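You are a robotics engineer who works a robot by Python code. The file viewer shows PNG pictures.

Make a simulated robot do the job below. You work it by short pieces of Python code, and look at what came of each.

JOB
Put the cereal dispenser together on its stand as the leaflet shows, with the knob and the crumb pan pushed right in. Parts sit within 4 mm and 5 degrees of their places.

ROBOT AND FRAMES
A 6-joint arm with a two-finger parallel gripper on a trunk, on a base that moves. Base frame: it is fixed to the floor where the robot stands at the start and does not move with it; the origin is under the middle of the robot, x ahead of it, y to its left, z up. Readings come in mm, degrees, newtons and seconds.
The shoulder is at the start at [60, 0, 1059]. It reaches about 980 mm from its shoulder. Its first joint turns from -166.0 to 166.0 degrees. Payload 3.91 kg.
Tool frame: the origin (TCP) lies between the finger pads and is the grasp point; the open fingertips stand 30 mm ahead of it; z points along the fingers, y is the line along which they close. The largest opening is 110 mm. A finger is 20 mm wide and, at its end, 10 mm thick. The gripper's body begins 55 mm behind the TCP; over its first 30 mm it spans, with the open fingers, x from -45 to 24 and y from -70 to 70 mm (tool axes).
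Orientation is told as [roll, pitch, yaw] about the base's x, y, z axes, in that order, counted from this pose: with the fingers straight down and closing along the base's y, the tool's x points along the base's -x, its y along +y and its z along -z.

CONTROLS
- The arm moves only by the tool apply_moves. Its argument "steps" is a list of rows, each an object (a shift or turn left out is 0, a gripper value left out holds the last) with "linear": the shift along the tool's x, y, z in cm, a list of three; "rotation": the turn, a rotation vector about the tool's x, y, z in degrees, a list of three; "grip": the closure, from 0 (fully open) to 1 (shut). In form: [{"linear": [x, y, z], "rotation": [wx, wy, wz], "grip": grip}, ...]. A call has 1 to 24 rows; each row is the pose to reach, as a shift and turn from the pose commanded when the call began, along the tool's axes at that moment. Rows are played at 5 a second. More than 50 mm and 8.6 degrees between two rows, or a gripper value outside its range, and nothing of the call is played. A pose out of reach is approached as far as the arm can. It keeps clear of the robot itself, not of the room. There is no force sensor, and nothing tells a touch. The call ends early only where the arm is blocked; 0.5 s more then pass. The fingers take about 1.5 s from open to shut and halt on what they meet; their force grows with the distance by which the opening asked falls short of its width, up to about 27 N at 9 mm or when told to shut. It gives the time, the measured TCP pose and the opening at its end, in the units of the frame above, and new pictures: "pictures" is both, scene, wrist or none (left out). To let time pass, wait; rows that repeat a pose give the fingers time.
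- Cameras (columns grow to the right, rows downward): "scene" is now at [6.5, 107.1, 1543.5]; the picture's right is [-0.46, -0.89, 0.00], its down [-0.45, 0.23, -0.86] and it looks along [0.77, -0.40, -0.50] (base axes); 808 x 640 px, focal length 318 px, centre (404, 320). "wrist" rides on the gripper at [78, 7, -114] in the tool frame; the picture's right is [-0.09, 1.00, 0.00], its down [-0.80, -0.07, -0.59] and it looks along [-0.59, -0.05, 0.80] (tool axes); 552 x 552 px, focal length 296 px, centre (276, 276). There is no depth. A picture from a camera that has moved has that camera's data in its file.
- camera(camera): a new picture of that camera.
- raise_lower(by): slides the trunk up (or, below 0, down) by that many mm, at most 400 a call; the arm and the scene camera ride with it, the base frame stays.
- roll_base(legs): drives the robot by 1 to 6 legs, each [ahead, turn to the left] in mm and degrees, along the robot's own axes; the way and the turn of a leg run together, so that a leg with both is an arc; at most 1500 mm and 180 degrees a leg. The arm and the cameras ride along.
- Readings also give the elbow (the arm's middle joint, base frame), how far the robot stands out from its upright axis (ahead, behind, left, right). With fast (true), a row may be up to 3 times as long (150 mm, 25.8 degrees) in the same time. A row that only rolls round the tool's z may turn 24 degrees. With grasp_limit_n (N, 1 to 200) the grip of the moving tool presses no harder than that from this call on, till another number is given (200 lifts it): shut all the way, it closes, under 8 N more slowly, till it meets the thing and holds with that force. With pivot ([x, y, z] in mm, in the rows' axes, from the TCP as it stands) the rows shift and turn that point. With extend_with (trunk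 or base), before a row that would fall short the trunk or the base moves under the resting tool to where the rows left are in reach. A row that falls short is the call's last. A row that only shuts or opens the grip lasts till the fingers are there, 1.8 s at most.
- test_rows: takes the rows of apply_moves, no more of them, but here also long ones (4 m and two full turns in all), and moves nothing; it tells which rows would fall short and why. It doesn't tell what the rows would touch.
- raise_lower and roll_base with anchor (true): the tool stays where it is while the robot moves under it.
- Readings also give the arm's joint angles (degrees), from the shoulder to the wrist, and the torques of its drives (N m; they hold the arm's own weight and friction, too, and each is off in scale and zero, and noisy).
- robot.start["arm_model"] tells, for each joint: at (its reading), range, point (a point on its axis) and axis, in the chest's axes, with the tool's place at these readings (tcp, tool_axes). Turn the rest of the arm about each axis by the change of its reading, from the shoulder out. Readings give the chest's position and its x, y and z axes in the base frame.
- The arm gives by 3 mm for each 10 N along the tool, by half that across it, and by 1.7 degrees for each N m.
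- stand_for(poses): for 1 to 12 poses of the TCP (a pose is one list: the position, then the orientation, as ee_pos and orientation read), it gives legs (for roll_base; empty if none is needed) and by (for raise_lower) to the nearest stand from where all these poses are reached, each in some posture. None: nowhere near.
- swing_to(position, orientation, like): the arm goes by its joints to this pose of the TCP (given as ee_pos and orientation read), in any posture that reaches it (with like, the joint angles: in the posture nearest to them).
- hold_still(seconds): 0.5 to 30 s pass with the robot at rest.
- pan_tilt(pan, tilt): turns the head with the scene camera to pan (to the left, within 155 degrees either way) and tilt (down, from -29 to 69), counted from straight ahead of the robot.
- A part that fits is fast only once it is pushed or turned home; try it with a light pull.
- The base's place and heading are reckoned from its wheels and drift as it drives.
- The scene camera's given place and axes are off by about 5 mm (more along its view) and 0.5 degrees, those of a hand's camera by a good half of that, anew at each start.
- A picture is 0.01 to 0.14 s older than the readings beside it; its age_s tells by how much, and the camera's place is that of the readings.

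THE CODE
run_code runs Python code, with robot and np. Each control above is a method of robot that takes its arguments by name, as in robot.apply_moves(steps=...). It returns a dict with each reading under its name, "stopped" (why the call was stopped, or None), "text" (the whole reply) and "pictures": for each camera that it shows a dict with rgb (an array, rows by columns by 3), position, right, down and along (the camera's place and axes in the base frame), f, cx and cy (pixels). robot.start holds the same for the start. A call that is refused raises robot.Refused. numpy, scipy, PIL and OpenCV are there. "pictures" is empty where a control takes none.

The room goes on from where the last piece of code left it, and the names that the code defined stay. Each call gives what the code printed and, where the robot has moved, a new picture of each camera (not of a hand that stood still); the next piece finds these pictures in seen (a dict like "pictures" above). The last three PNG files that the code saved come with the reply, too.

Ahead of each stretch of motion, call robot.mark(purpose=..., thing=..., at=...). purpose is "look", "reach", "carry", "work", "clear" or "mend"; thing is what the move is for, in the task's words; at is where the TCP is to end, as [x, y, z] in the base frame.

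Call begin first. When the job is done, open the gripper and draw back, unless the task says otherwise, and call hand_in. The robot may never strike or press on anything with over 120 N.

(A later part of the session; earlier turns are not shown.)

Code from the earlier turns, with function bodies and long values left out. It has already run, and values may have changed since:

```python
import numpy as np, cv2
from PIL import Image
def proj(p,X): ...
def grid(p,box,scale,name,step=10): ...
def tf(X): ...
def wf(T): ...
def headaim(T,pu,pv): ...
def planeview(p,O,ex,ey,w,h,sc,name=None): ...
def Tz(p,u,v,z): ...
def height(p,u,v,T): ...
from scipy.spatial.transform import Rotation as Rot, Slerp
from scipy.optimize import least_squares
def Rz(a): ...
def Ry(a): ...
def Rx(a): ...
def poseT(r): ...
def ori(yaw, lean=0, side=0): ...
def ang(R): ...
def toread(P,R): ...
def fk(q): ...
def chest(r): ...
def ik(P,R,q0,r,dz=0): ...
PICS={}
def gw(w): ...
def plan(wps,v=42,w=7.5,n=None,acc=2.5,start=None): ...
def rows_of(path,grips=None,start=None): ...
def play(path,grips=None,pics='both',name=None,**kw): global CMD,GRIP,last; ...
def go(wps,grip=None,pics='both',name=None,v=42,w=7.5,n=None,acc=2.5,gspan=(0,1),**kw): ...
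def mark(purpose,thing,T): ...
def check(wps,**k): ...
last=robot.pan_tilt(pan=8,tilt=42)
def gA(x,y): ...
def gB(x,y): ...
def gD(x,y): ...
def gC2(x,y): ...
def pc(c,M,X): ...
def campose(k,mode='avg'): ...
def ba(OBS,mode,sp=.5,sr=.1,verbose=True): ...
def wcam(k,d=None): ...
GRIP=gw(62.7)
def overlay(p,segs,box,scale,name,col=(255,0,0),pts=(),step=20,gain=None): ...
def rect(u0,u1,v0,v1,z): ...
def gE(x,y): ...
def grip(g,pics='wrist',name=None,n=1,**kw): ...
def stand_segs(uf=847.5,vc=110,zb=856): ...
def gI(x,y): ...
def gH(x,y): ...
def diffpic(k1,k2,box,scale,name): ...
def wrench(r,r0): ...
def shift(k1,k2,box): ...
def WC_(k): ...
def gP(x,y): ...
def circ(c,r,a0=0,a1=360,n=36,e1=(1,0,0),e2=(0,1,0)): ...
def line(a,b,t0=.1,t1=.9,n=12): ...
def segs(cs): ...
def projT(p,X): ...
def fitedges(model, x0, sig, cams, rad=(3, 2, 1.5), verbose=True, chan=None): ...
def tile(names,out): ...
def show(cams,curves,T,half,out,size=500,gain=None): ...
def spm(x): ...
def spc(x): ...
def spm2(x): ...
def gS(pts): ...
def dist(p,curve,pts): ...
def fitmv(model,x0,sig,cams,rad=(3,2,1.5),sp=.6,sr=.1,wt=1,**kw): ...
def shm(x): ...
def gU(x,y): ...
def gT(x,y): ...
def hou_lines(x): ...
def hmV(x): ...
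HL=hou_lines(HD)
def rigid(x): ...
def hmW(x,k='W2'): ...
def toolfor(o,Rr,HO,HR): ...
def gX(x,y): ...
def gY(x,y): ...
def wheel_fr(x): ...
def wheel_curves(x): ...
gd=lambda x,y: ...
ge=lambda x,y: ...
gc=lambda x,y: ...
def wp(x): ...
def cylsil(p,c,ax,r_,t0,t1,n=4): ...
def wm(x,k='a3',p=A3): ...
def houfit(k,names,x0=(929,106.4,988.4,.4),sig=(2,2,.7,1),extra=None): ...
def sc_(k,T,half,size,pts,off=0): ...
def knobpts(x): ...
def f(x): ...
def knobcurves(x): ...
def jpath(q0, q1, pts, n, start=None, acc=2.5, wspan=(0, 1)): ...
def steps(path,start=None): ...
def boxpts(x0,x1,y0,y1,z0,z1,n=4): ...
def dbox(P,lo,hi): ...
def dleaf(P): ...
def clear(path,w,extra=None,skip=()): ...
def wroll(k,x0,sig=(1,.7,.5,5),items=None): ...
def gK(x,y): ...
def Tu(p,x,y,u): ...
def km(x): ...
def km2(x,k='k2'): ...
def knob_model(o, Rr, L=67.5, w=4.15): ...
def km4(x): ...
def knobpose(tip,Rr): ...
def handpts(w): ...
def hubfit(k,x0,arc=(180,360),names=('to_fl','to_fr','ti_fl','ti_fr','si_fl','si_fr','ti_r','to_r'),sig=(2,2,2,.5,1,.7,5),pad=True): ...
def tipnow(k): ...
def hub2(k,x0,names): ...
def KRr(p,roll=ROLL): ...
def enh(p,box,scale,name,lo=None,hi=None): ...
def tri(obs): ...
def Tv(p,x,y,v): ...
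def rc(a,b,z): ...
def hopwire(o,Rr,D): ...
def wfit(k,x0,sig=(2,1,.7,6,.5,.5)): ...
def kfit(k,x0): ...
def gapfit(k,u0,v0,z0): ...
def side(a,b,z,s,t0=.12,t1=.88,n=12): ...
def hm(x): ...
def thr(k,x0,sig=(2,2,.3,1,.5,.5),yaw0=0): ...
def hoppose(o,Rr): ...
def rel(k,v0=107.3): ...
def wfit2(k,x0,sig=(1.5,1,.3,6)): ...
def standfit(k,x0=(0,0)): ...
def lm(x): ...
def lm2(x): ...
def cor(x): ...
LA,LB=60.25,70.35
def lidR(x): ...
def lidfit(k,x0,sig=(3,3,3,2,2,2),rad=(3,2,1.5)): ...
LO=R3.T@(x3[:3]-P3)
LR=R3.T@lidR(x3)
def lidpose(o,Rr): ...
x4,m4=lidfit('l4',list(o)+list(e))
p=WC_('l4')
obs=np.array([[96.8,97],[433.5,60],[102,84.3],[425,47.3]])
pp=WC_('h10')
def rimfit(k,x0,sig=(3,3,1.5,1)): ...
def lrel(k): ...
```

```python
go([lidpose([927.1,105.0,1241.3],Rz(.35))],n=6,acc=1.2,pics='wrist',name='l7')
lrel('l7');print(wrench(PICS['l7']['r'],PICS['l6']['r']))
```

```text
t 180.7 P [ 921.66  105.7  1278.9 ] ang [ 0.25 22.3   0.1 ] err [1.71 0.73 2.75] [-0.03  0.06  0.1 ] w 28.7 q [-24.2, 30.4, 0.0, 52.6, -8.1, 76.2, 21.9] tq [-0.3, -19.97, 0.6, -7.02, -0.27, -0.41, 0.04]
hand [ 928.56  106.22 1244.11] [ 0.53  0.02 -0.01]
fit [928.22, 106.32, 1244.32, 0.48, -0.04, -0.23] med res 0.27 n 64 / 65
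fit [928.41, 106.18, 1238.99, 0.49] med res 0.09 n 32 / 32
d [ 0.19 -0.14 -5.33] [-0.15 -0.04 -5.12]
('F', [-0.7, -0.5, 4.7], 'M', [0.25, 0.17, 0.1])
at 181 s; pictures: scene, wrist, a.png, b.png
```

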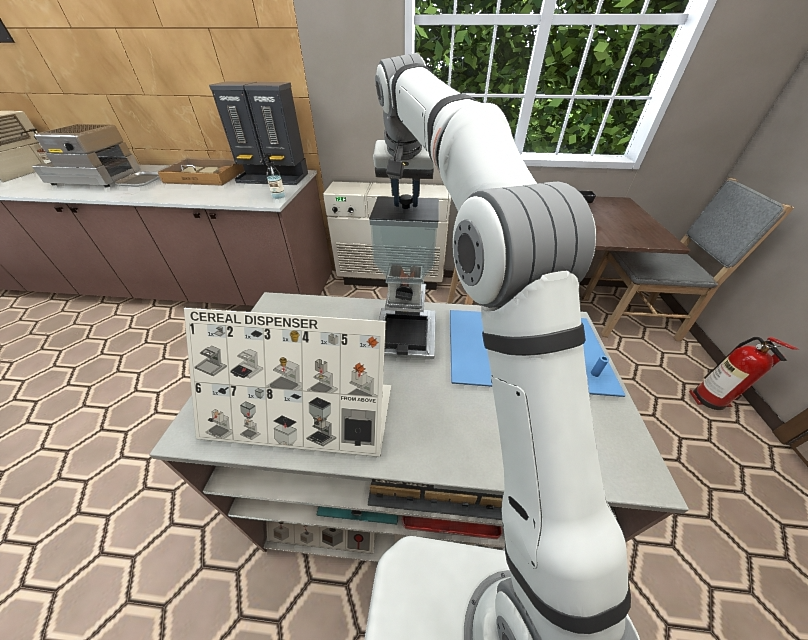

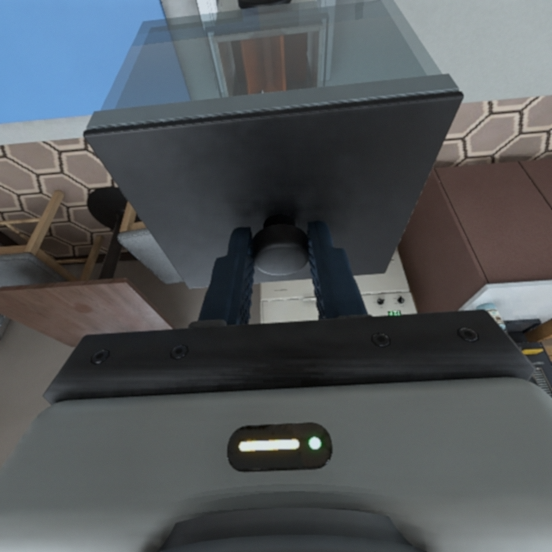

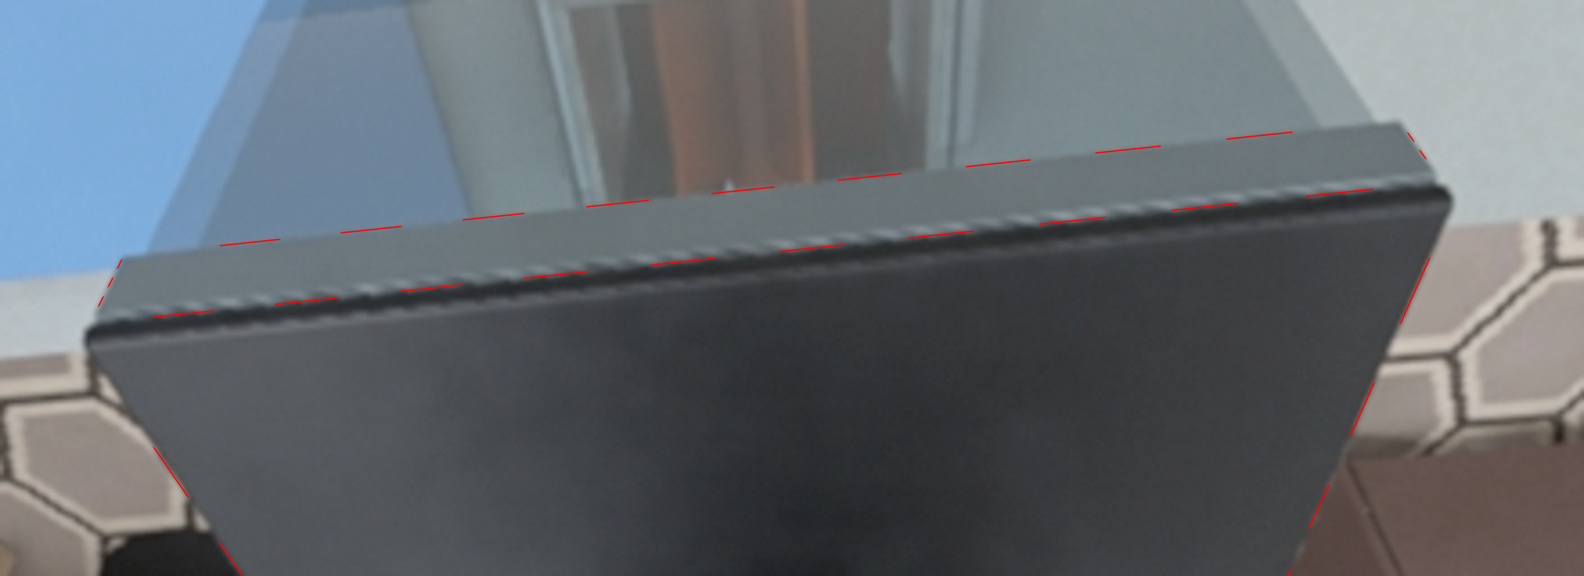

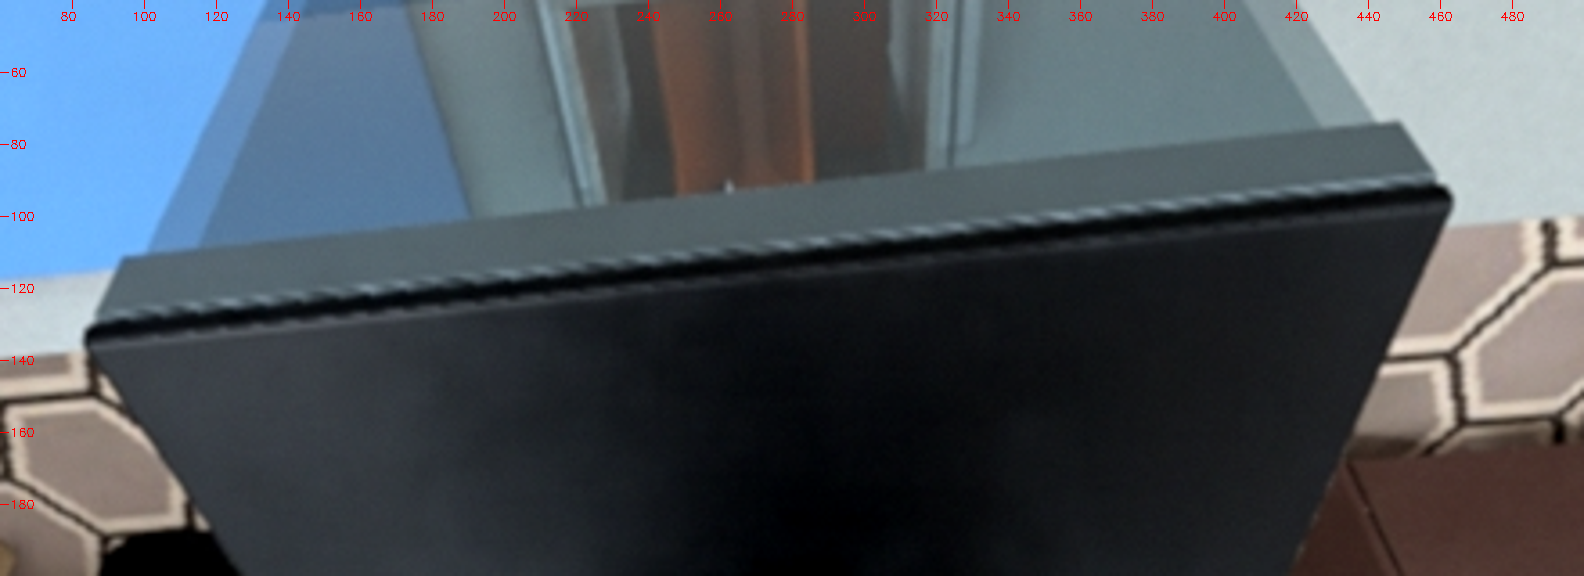

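```python
mark('work','lid',lidpose([927.1,105.0,1243],Rz(.35))[0])
go([lidpose([926.9,105.0,1238],Rz(.35))],n=3,acc=1,pics='wrist',name='l8')
lrel('l8');print(wrench(PICS['l8']['r'],PICS['l6']['r']))
diffpic('l7','l8',(60,0,500,300),3.2,'/tmp/b.png')
```

```text
t 181.6 P [ 920.61  105.67 1278.3 ] ang [ 0.45 22.6   0.1 ] err [0.86 0.7  5.45] [-0.03 -0.24  0.3 ] w 28.7 q [-24.3, 30.0, 0.0, 53.2, -8.2, 75.6, 22.0] tq [-0.28, -17.51, 0.46, -5.14, 0.13, 0.29, 0.14]
hand [ 927.94  106.11 1243.72] [ 0.61 -0.24 -0.01]
fit [927.67, 106.29, 1243.88, 0.55, -0.19, -0.26] med res 0.27 n 62 / 65
fit [927.79, 106.05, 1238.52, 0.59] med res 0.18 n 32 / 32
d [ 0.13 -0.24 -5.36] [-0.15 -0.06 -5.2 ]
('F', [1.0, 0.0, 8.7], 'M', [0.03, 0.02, 0.12])
at 182 s; pictures: scene, wrist, a.png, b.png
```

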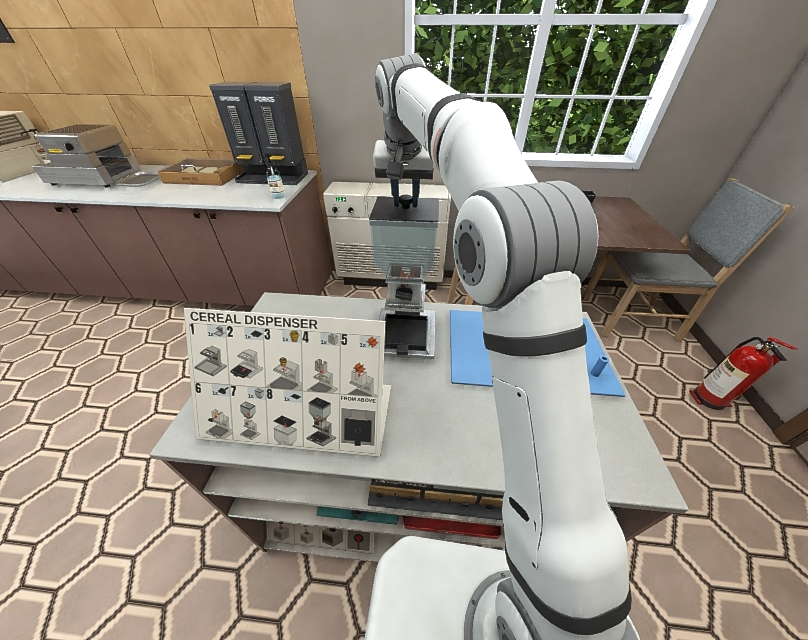

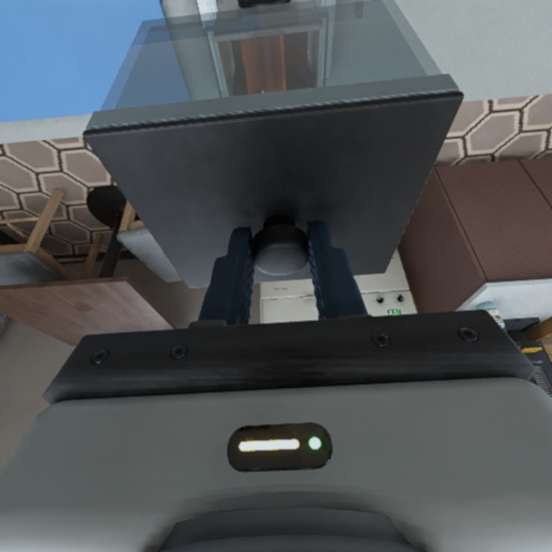

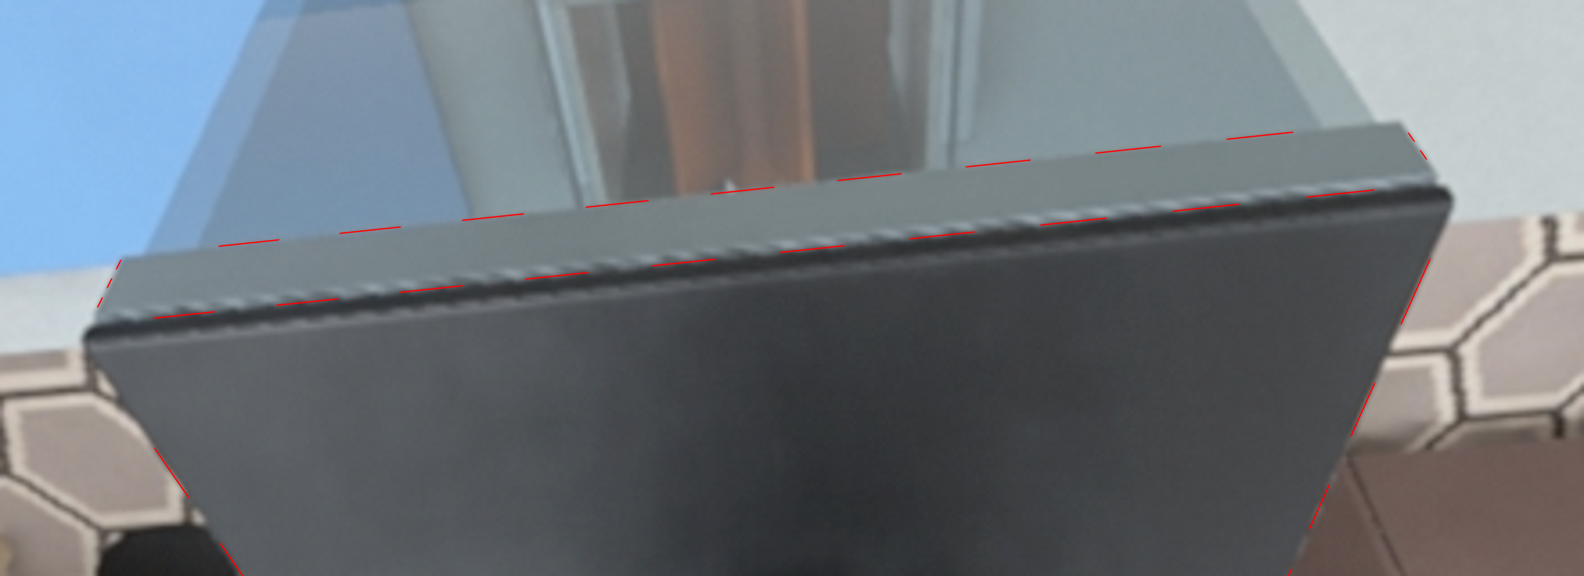

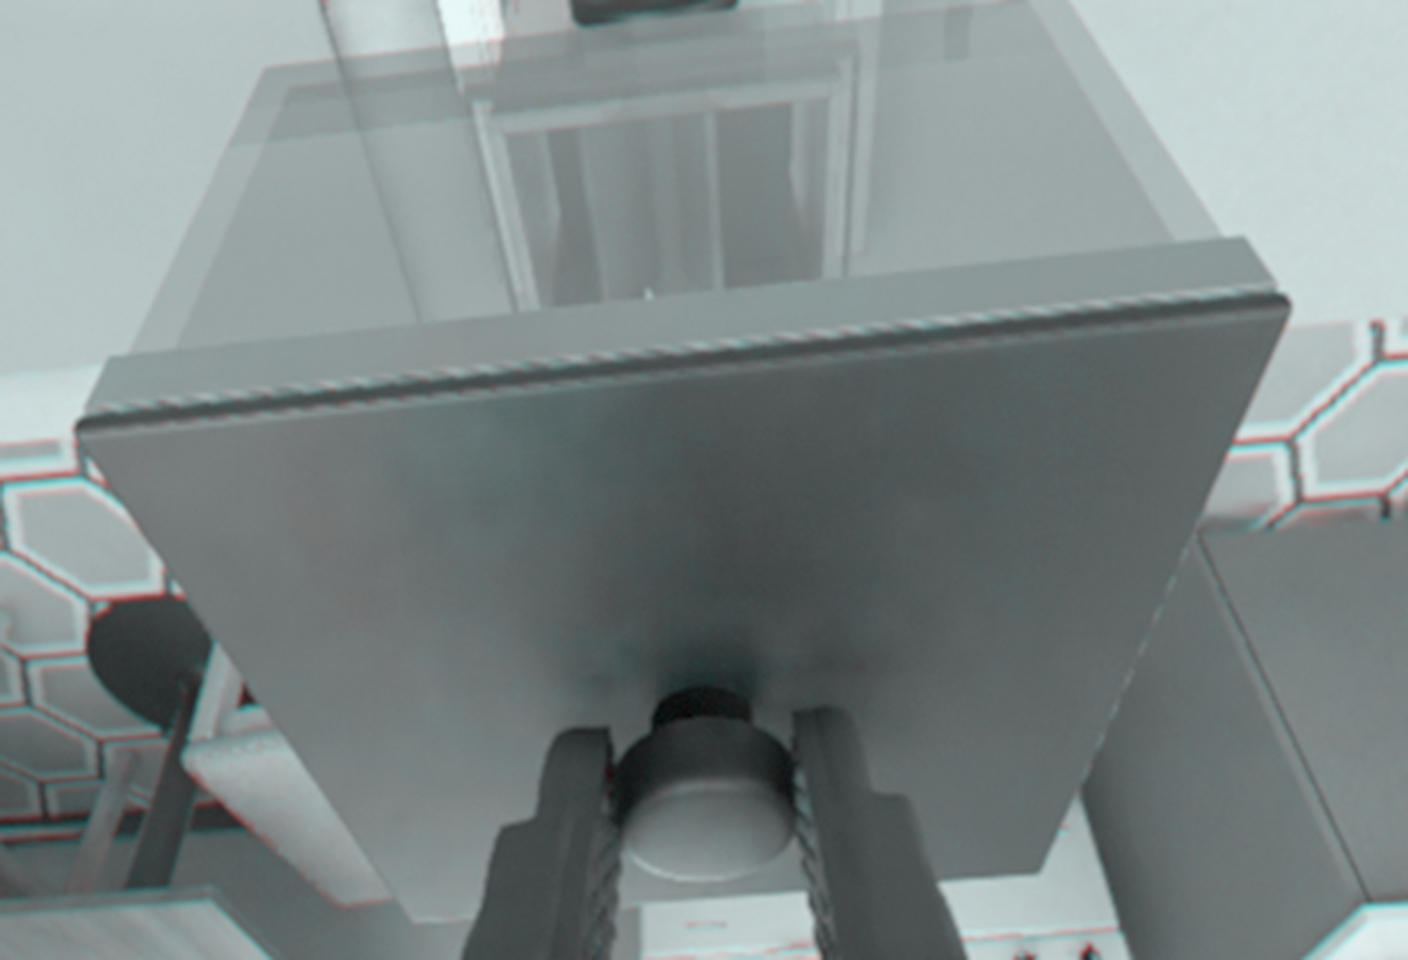

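```python
from scipy.spatial import cKDTree
def ring(a,b,z,c=(927.3,106.5),st=3):
    us=np.arange(-a,a+.1,st);vs=np.arange(-b,b+.1,st)
    return np.array([[u,s*b,z] for u in us for s in(1,-1)]+[[s*a,v,z] for v in vs for s in(1,-1)])+[c[0],c[1],0]
Hp=[ring(np.interp(z,[1066,1078,1135,1244],[33.5,33.5,60.5,60.5]),np.interp(z,[1066,1078,1135,1244],[46.5,46.5,70.6,70.6]),z) for z in np.arange(1066,1245,3)]
Hp+=[ring(a,a+10,1244) for a in np.arange(3,60,3)]+[circ([927.5,106.3,z],r_,n=30) for z,r_ in((1256,14.3),(1262,14.3),(1268,14.3),(1268,7))]
Ho=[ring(28.7,41.7,z) for z in np.arange(988,1067,3)]+[ring(39,52,z) for z in (975,980,985,990,996)]
Kn=[circ([u,106,1038],r_,n=60,e1=(0,1,0),e2=(0,0,1)) for u in (886.5,892) for r_ in (8,13,17,21.3)]
Wg=boxpts(870,886.5,-20.3,20.3,-5,5,12)@Rx(10).T+[0,106,1038]
TREES={'hop':cKDTree(np.vstack(Hp)),'hous':cKDTree(np.vstack(Ho)),'disc':cKDTree(np.vstack(Kn)),'wing':cKDTree(Wg)}
def fine(w):
    f=[boxpts(-10,10,s*w/2,s*(w/2+10),10,30,6) for s in(1,-1)]+[boxpts(-11,11,s*w/2,s*(w/2+15),-55,10,10) for s in(1,-1)]
    return np.vstack(f+[handpts(w)])
def clear2(path,ws):
    out=[]
    for (p,R_),w in zip(path,np.broadcast_to(ws,len(path))):
        P=fine(w)@R_.T+p;out.append([dleaf(P),P[:,2].min()-846]+[t.query(P)[0].min() for t in TREES.values()])
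    return np.array(out)
Rn=Rx(78)@ori(0,30);print(Rn.round(2))
Cn=np.array([868.8,87.5,1033.8]);Pn=Cn-20*Rn[:,2]+10*Rn[:,1];Pp=Pn-38*Rn[:,2];print(Pn,Pp)
print(clear2([(Pn,Rn),(Pn,Rn),(Pp,Rn)],[38,20,38]).round(1))
Pe,Re=lidpose([927.2,105.2,1243.5],Rz(.35));Pb=Pe-Re[:,2]*40
wps=[(np.array([850,70,1322.]),Rx(10)@ori(0,24)),(np.array([806,25,1245.]),Rx(35)@ori(0,27)),(np.array([812,18,1120.]),Rx(66)@ori(0,30)),(Pp,Rn)]
p2=plan(wps,v=36,w=7,start=(Pb,Re));print(len(p2),steps(p2,(Pb,Re)).max(0));print(clear2(p2,46).round(0).T)
q=last['joint angles']
for p_,R_ in p2+[(Pn,Rn)]: q,e=ik(p_,R_,q,last);print(q.round(0),e,end=';')
```

```text
[[-0.87  0.    0.5 ]
 [ 0.49  0.21  0.85]
 [-0.1   0.98 -0.18]]
[ 858.8    72.64 1047.18] [ 839.8    40.45 1054.02]
[[ 82.2 147.9  11.3  16.1   4.1   4.7]
 [ 82.2 147.9  11.5  16.1   4.1   0.3]
 [113.4 154.8  26.6  34.1  36.4  28.8]]
15 [32.76  6.72]
[[265. 257. 245. 234. 215. 194. 176. 162. 150. 139. 132. 128. 124. 116. 113.]
 [439. 441. 439. 430. 407. 378. 351. 326. 299. 272. 244. 214. 181. 161. 155.]
 [ 24.  33.  44.  42.  34.  38.  38.  38.  36.  35.  33.  28.  27.  25.  25.]
 [219. 221. 224. 221. 206. 186. 165. 143. 121. 100.  83.  69.  52.  38.  32.]
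 [227. 231. 235. 233. 219. 200. 179. 158. 137. 116.  97.  78.  55.  41.  38.]
 [240. 244. 250. 244. 228. 206. 183. 160. 137. 114.  92.  71.  46.  33.  30.]]
[-25.  27.   0.  51.  -7.  80.  22.] 0.0;[-23.  23.   0.  59.  -5.  76.  22.] 0.0;[-21.  16.   0.  69.   0.  70.  20.] 0.0;[-18.  10.   0.  78.   8.  64.  17.] 0.0;[-14.   6.   0.  88.  17.  57.  11.] 0.0;[-10.   4.   0.  96.  28.  51.   3.] 0.0;[ -7.   3.   0. 103.  40.  47.  -7.] 0.0;[ -5.   4.   0. 108.  53.  46. -18.] 0.0;[ -3.   6.   0. 113.  67.  46. -30.] 0.0;[ -1.   9.   0. 117.  80.  48. -41.] 0.0;[  1.  13.   0. 120.  91.  53. -51.] 0.0;[  1.  18.   0. 122. 100.  58. -59.] 0.0;[  1.  24.   0. 122. 106.  63. -64.] 0.0;[ -0.  28.   0. 121. 109.  66. -66.] 0.0;[ -0.  29.   0. 120. 110.  67. -67.] 0.0;[ -4.  32.   0. 117. 113.  65. -67.] 0.0;
at 182 s; pictures: none, as the robot has not moved
```

```python
mark('clear','lid',Pb)
p1=[lidpose([927.0,105.1,1241],Rz(.35)),(Pe,Re),(Pe,Re),(Pe,Re),(Pe,Re)]+plan([(Pb,Re)],n=4,acc=1.5,start=(Pe,Re))
play(p1,[1,1,gw(28),gw(38),gw(46)]+[gw(48)]*4,'both','l9')
P,R=campose('l9')
x,m=lidfit('l9',[927.8,106.2,1244,.5,0,0]);xr,mr=rimfit('l9',[927.8,106.2,1238.8,.5])
overlay(WC_('l9'),segs([c for _,c in m+mr])[::2],(80,0,480,280),3.6,'/tmp/a.png',gain=.8)
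Image.fromarray(PICS['l9']['scene']['rgb']).crop((350,170,470,370)).resize((720,1200),Image.LANCZOS).save('/tmp/b.png')
```

```text
t 184.3 P [ 903.85  107.53 1314.6 ] ang [-0.15 22.6   0.2 ] err [-0.98  2.49 -0.74] [ 0.06 -0.24 -0.26] w 47.7 q [-25.0, 29.3, 0.0, 48.4, -8.5, 81.4, 22.4] tq [0.15, -20.96, 0.67, -9.1, -0.15, -0.44, 0.06]
fit [927.53, 106.86, 1243.63, 0.39, 0.84, 0.2] med res 0.2 n 59 / 65
fit [926.88, 106.37, 1237.82, 0.3] med res 0.09 n 32 / 32
at 184 s; pictures: scene, wrist, a.png, b.png
```

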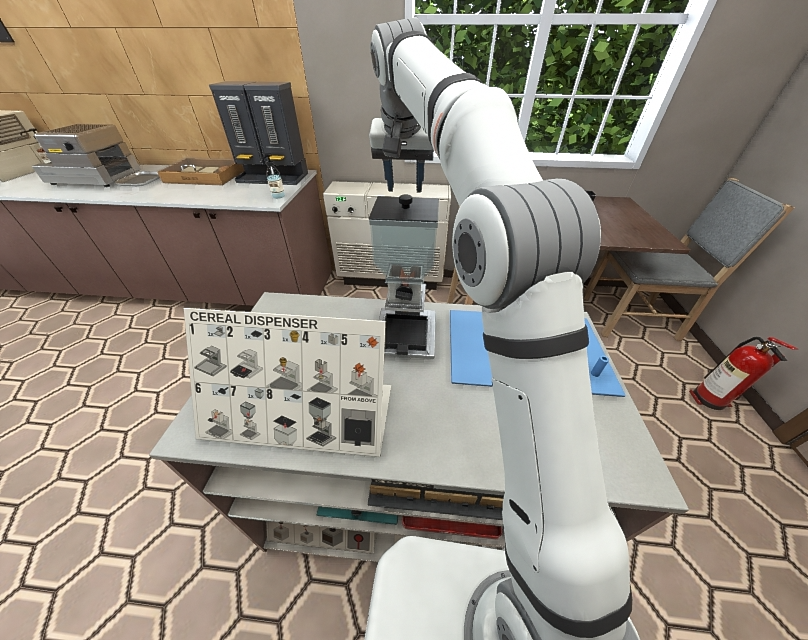

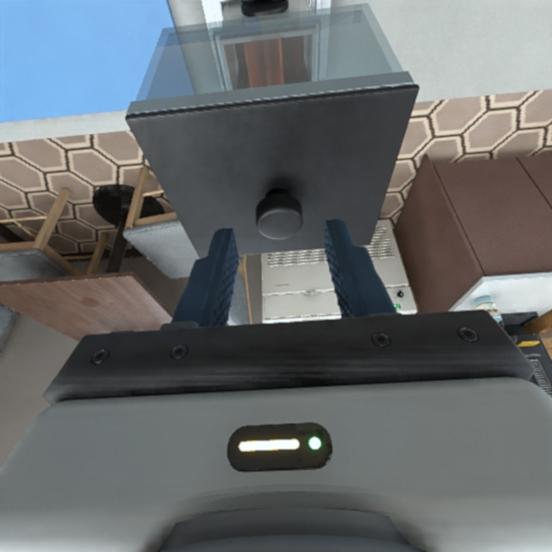

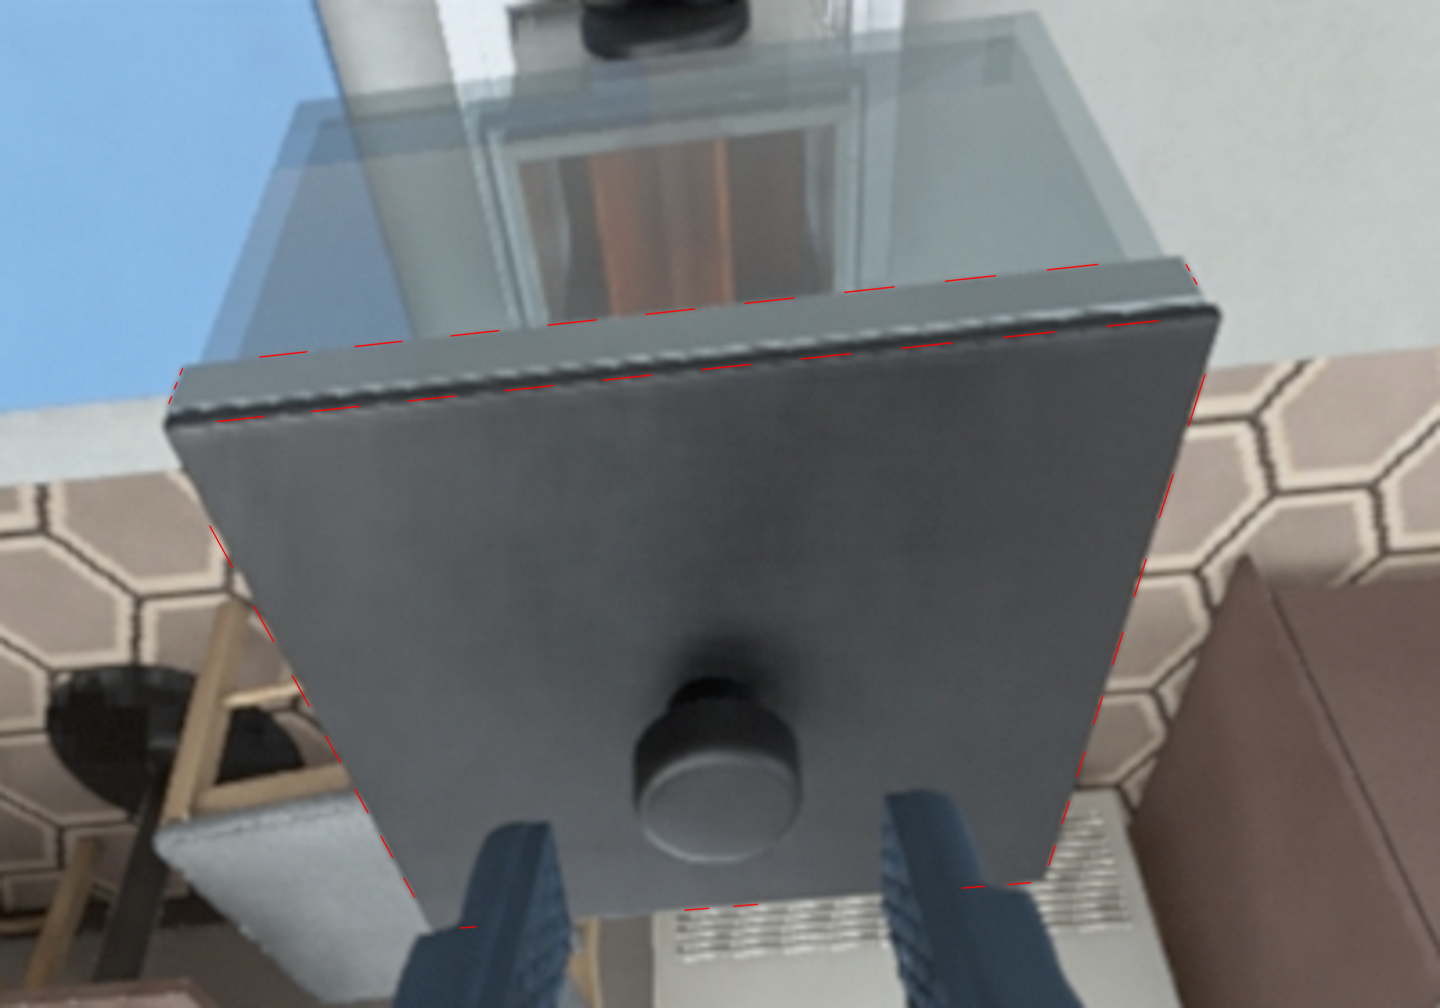

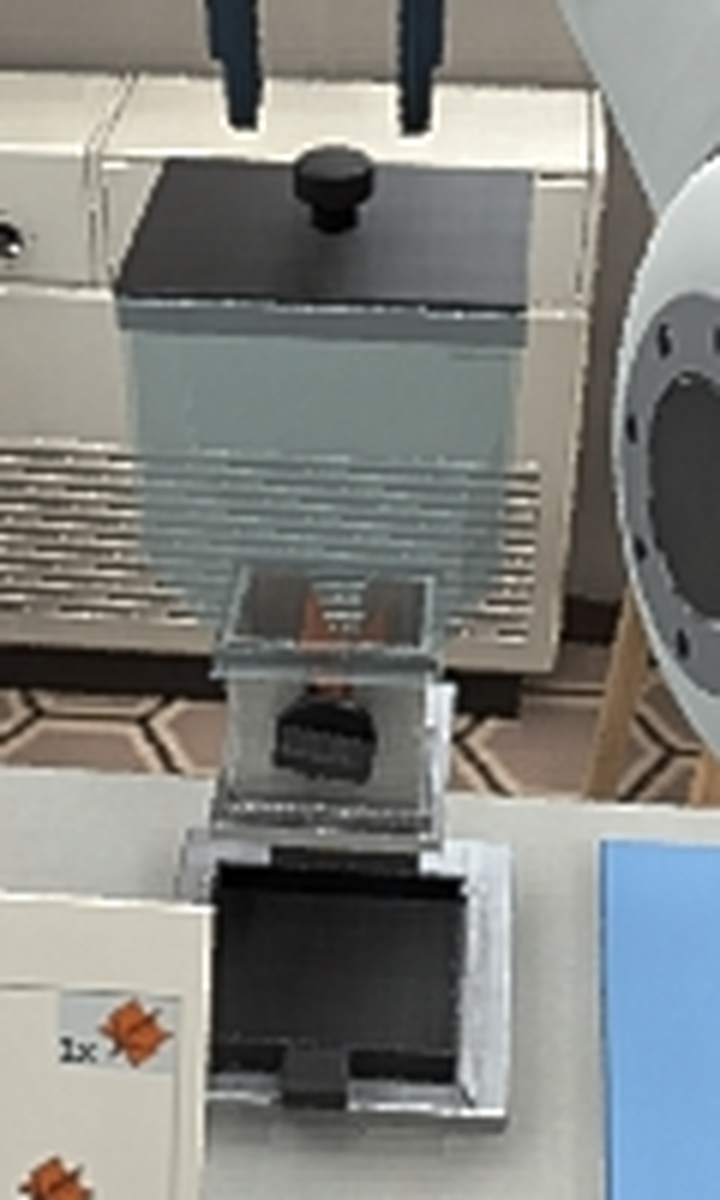

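```python
Pp=Pn-46*Rn[:,2]
wps=[(np.array([846,68,1324.]),Rx(10)@ori(0,24)),(np.array([798,20,1245.]),Rx(35)@ori(0,27)),(np.array([805,12,1120.]),Rx(66)@ori(0,30)),(Pp,Rn)]
p2=plan(wps,v=34,w=7);c=clear2(p2,46);print(len(p2),c.min(0).round(0))
assert c.min()>20
mark('mend','knob',Pn)
play(p2,list(np.linspace(GRIP,gw(38),len(p2))),'both','n1')
enh(PICS['n1']['wrist'],(150,60,420,330),4.5,'/tmp/a.png',0,200)
```

```text
15 [120. 156.  24.  36.  45.  38.]
t 188.2 P [ 836.51   37.57 1056.2 ] ang [-29.55   5.9   79.4 ] err [0.71 3.9  0.73] [-0.11  0.14 -0.11] w 38.1 q [0.1, 28.5, 0.0, 120.8, 109.3, 66.9, -66.6] tq [-0.53, -18.83, 0.62, -5.62, 0.48, 0.89, 0.03]
at 188 s; pictures: scene, wrist, a.png
```

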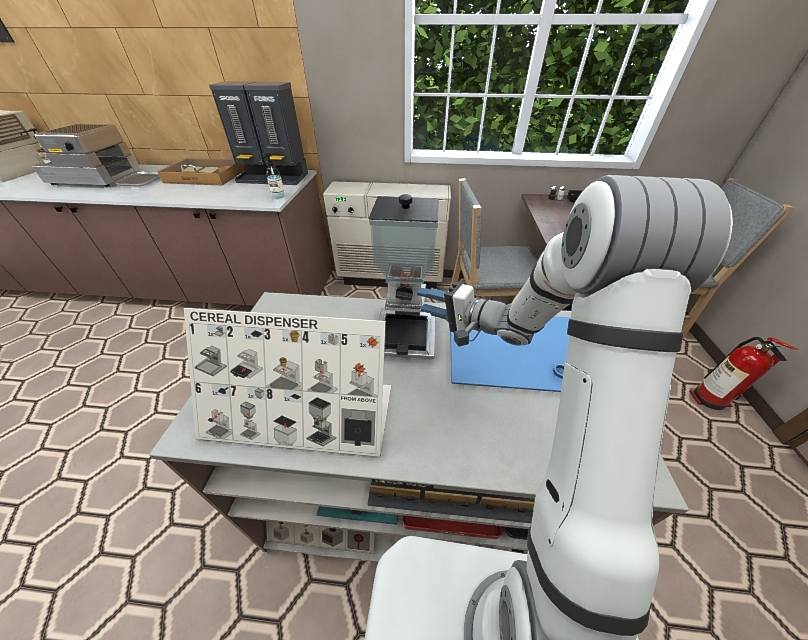

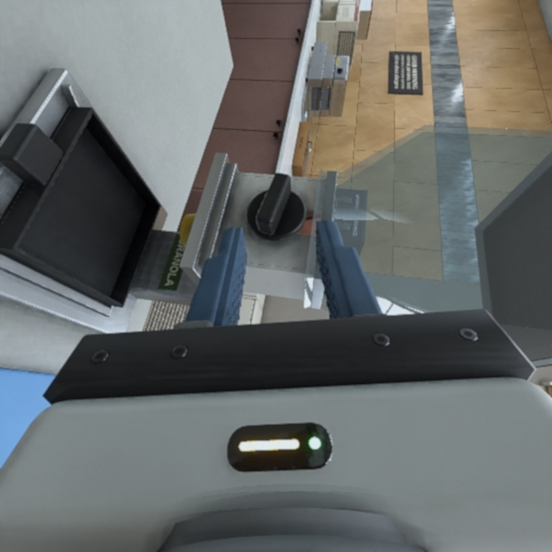

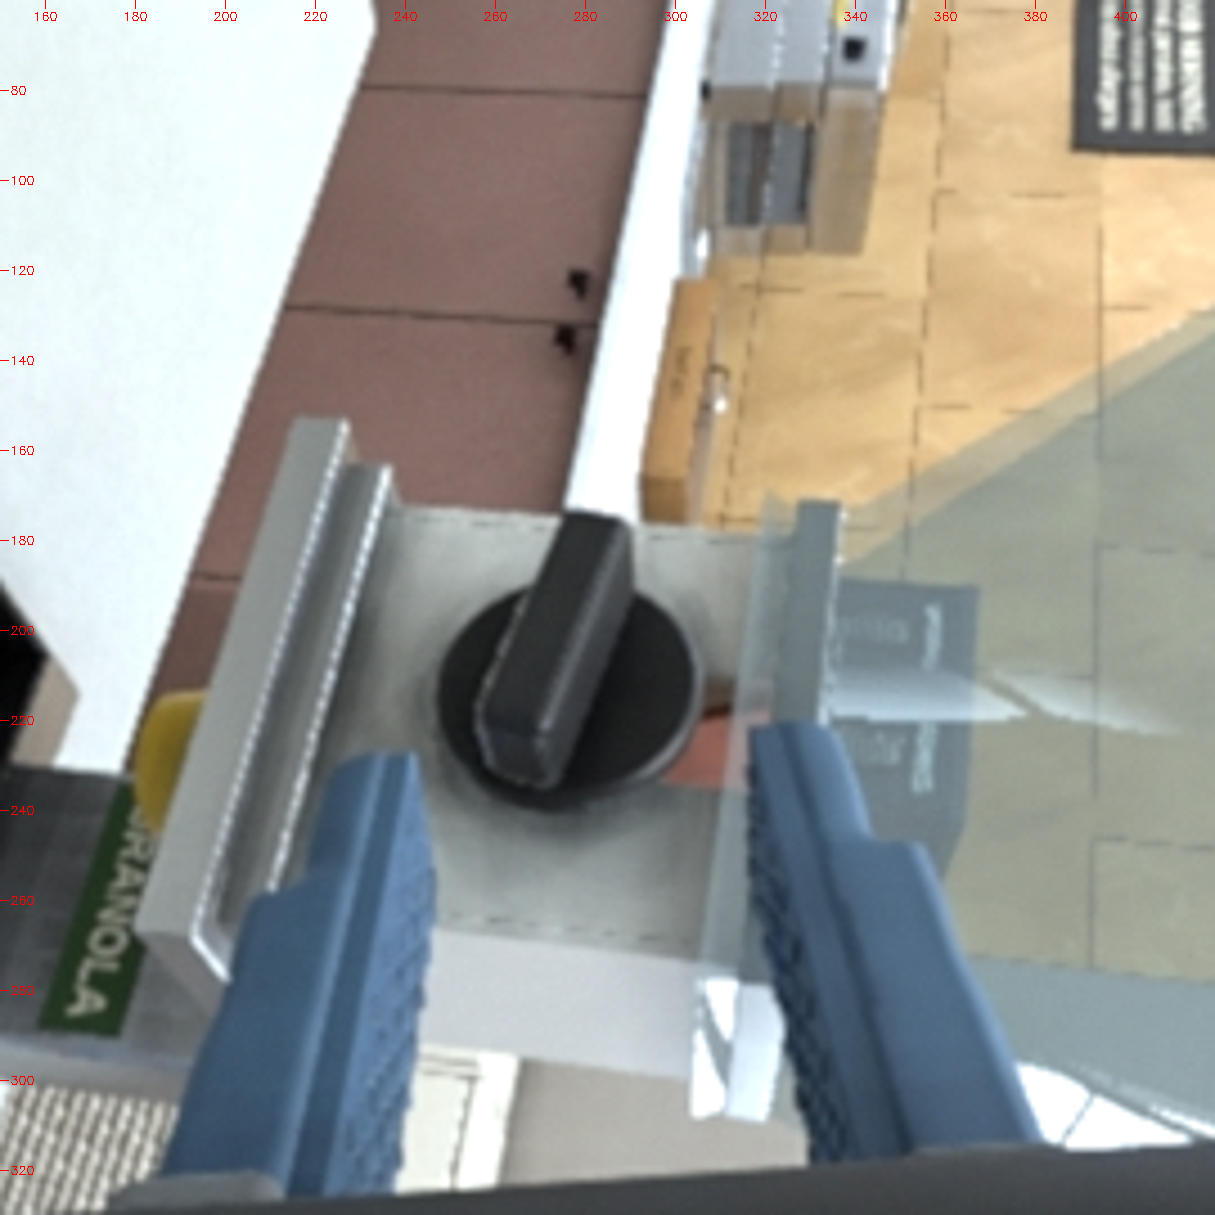

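```python
def wingfit(k,x0,sig=(.7,1.5,1.5,5,1),rad=(3,2,1.5),short=False):
    p=WC_(k)
    def m(x):
        Rr=Rz(.3)@Rx(x[3]);T=lambda P:np.array(P,float)@Rr.T+x[:3];h=x[4];t0=.45 if short else .1
        cs=[T(line([-15.9,-20,-h+.3],[-15.9,20,-h+.3],t0,.92,16)),T(line([0,-20,h],[0,20,h],t0,.8,12)),T(line([-16,20.2,-h],[-16,20.2,h],.2,.8,5)),T(circ([.3,0,0],21.3,215,330,12,(0,1,0),(0,0,1))),T(circ([3,0,0],21.3,60,130,10,(0,1,0),(0,0,1)))]
        if short: cs[3]=T(circ([.3,0,0],21.3,290,330,6,(0,1,0),(0,0,1)));cs[4]=T(circ([3,0,0],21.3,45,80,6,(0,1,0),(0,0,1)))
        return [(k,c) for c in cs]
    x=fitedges(m,x0,sig,{k:p},rad=rad);return x,m(x)
p=WC_('n1')
for xy in [(275.5,173.7),(287,175),(256,216),(271,220)]: print(Tu(p,*xy,870.7))
x,m=wingfit('n1',[886.7,106,1038,10,5])
box=boxwire=[np.array([[u,-20.4,-x[4]],[u,20.4,-x[4]],[u,20.4,x[4]],[u,-20.4,x[4]],[u,-20.4,-x[4]]])@(Rz(.3)@Rx(x[3])).T+x[:3] for u in (-16.3,0)]
overlay(p,segs([c for _,c in m])[::2],(230,150,330,260),7,'/tmp/_a.bmp',gain=.55)
overlay(p,segs(box),(230,150,330,260),7,'/tmp/_b.bmp',gain=.55);tile(['/tmp/_a.bmp','/tmp/_b.bmp'],'/tmp/a.png')
cw=hopwire(np.array([927,106.5,1066]),Rz(90.3),[70.35,60.25,173,46.3,33.2,69,6.5,12])
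overlay(p,segs(cw+[HL[n]@Rz(.3).T+[927.3,106,988.4] for n in ('v_fl','v_fr','v_br','b_f')]),(0,30,552,340),2.8,'/tmp/b.png',gain=.7)
print(campose('n1','cam')[0],campose('n1','ee')[0])
```

```text
[ 870.7   125.51 1036.74]
[ 870.7   125.13 1044.79]
[ 870.7    89.78 1029.86]
[ 870.7    87.84 1040.04]
fit [895.92, 114.01, 1036.68, 11.7, 6.24] med res 0.27 n 49 / 55
[ 836.32   37.51 1057.19] [ 836.51   37.57 1056.2 ]
at 188 s; pictures: a.png, b.png
```

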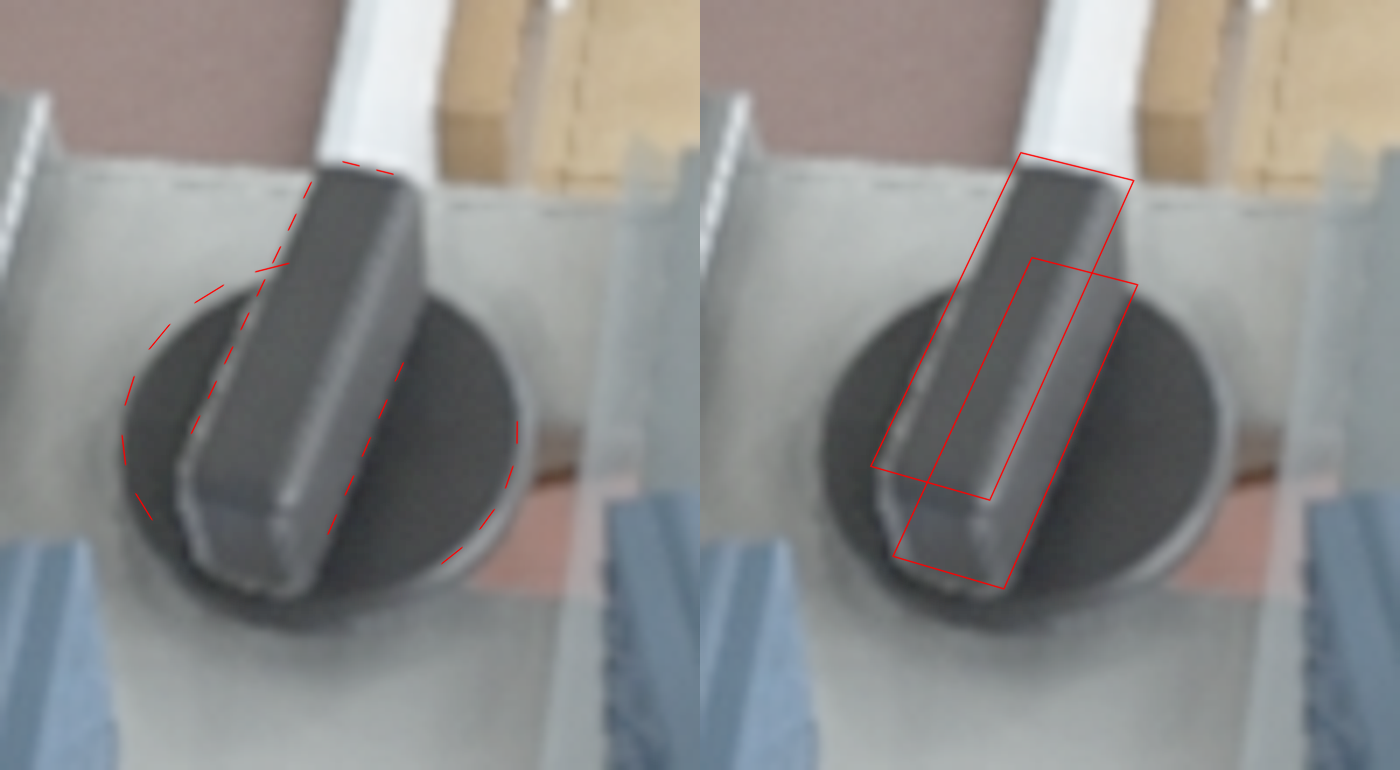

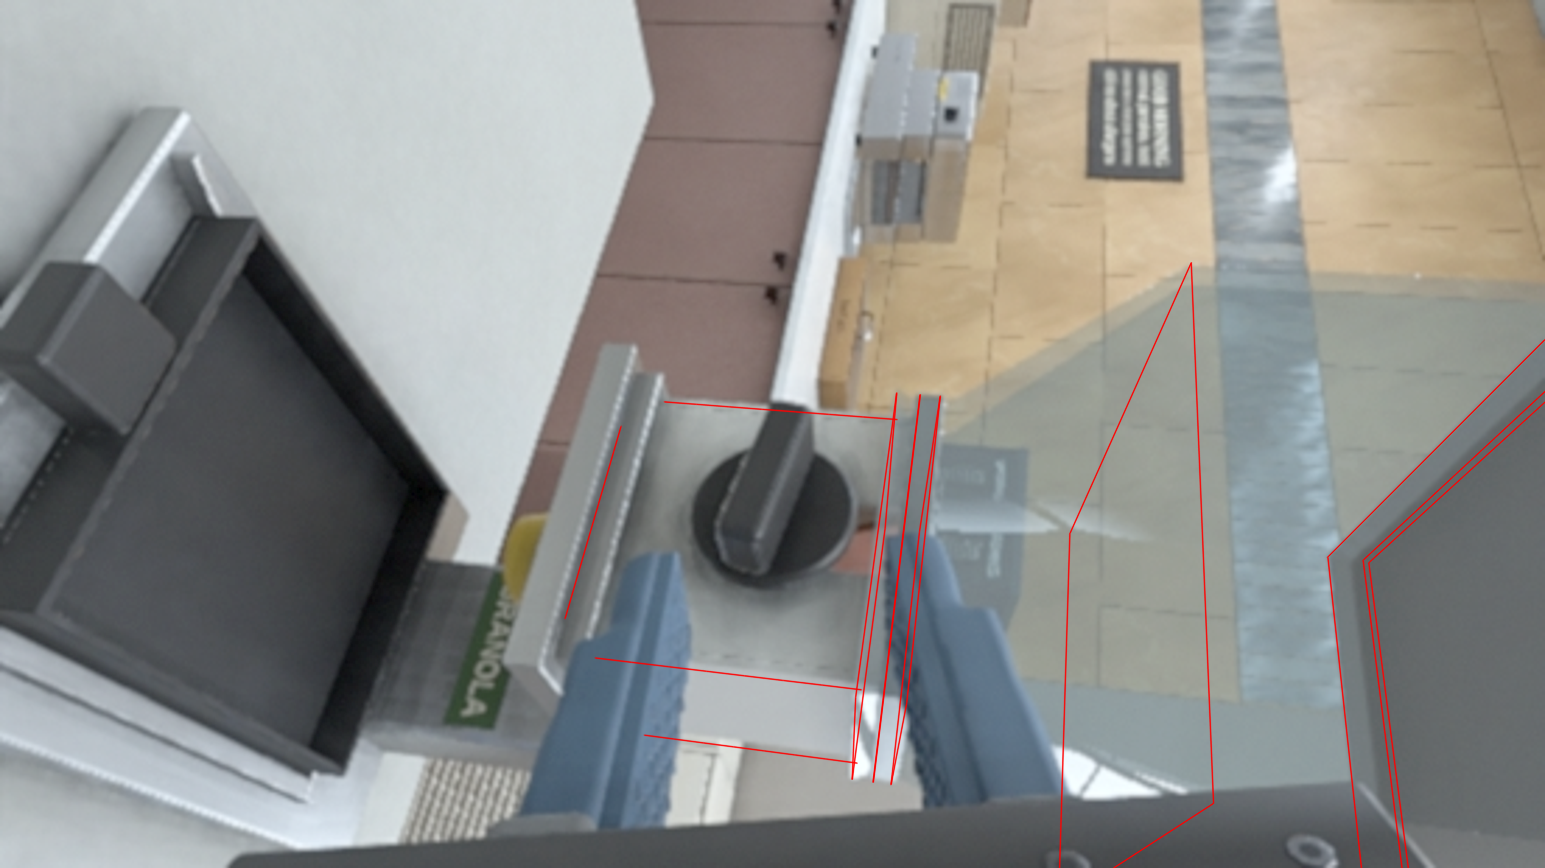

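```python
def wingfit(k,x0,U0=886.9,sig=(1.5,1.5,5,.4),rad=(2.5,2,1.5),short=False):
    p=WC_(k)
    def m(x):
        Rr=Rz(.3)@Rx(x[2]);T=lambda P:np.array(P,float)@Rr.T+[U0,x[0],x[1]];h=x[3];t0=.45 if short else .1
        cs=[T(line([-15.7,-20,-h+.4],[-15.7,20,-h+.4],.62,.92,10)),T(line([0,-20,h],[0,20,h],t0,.8,12)),T(line([-15.7,20,-h],[-15.7,20,h],.2,.7,5)),T(circ([.3,0,0],21.3,215,330,12,(0,1,0),(0,0,1)))]
        if short: cs[3]=T(circ([.3,0,0],21.3,280,330,6,(0,1,0),(0,0,1)))
        return [(k,c) for c in cs]
    x=fitedges(m,x0,sig,{k:p},rad=rad);return x,m(x)
def wshow(k,x,m,name,U0=886.9):
    p=WC_(k);q=projT(p,[[880,106,1038]])[0].astype(int);b=(q[0]-60,q[1]-55,q[0]+60,q[1]+70)
    box=[np.array([[u,-20.4,-x[3]],[u,20.4,-x[3]],[u,20.4,x[3]],[u,-20.4,x[3]],[u,-20.4,-x[3]]])@(Rz(.3)@Rx(x[2])).T+[U0,x[0],x[1]] for u in (-16.3,0)]
    overlay(p,segs([c for _,c in m])[::2],b,6.5,'/tmp/_a.bmp',gain=.55);overlay(p,segs(box),b,6.5,'/tmp/_b.bmp',gain=.55);tile(['/tmp/_a.bmp','/tmp/_b.bmp'],name)
x,m=wingfit('n1',[106.5,1038.3,10.5,5.3]);wshow('n1',x,m,'/tmp/a.png')
go([(Pn-[1.3,1.2,0],Rn)],v=12,acc=1.8,pics='wrist',name='n2')
x,m=wingfit('n2',x,short=True);wshow('n2',x,m,'/tmp/b.png')
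```

```text
fit [106.45, 1038.6, 9.59, 5.51] med res 0.09 n 35 / 39
t 189.8 P [ 858.29   71.99 1046.5 ] ang [-29.55   5.9   79.3 ] err [ 0.79  0.55 -0.68] [-0.2   0.19 -0.12] w 38.1 q [-4.4, 31.7, 0.0, 116.8, 113.2, 64.4, -66.8] tq [-0.09, -19.59, 0.26, -6.24, 0.52, 0.98, 0.0]
fit [105.99, 1038.36, 10.26, 5.6] med res 0.08 n 28 / 33
at 190 s; pictures: scene, wrist, a.png, b.png
```

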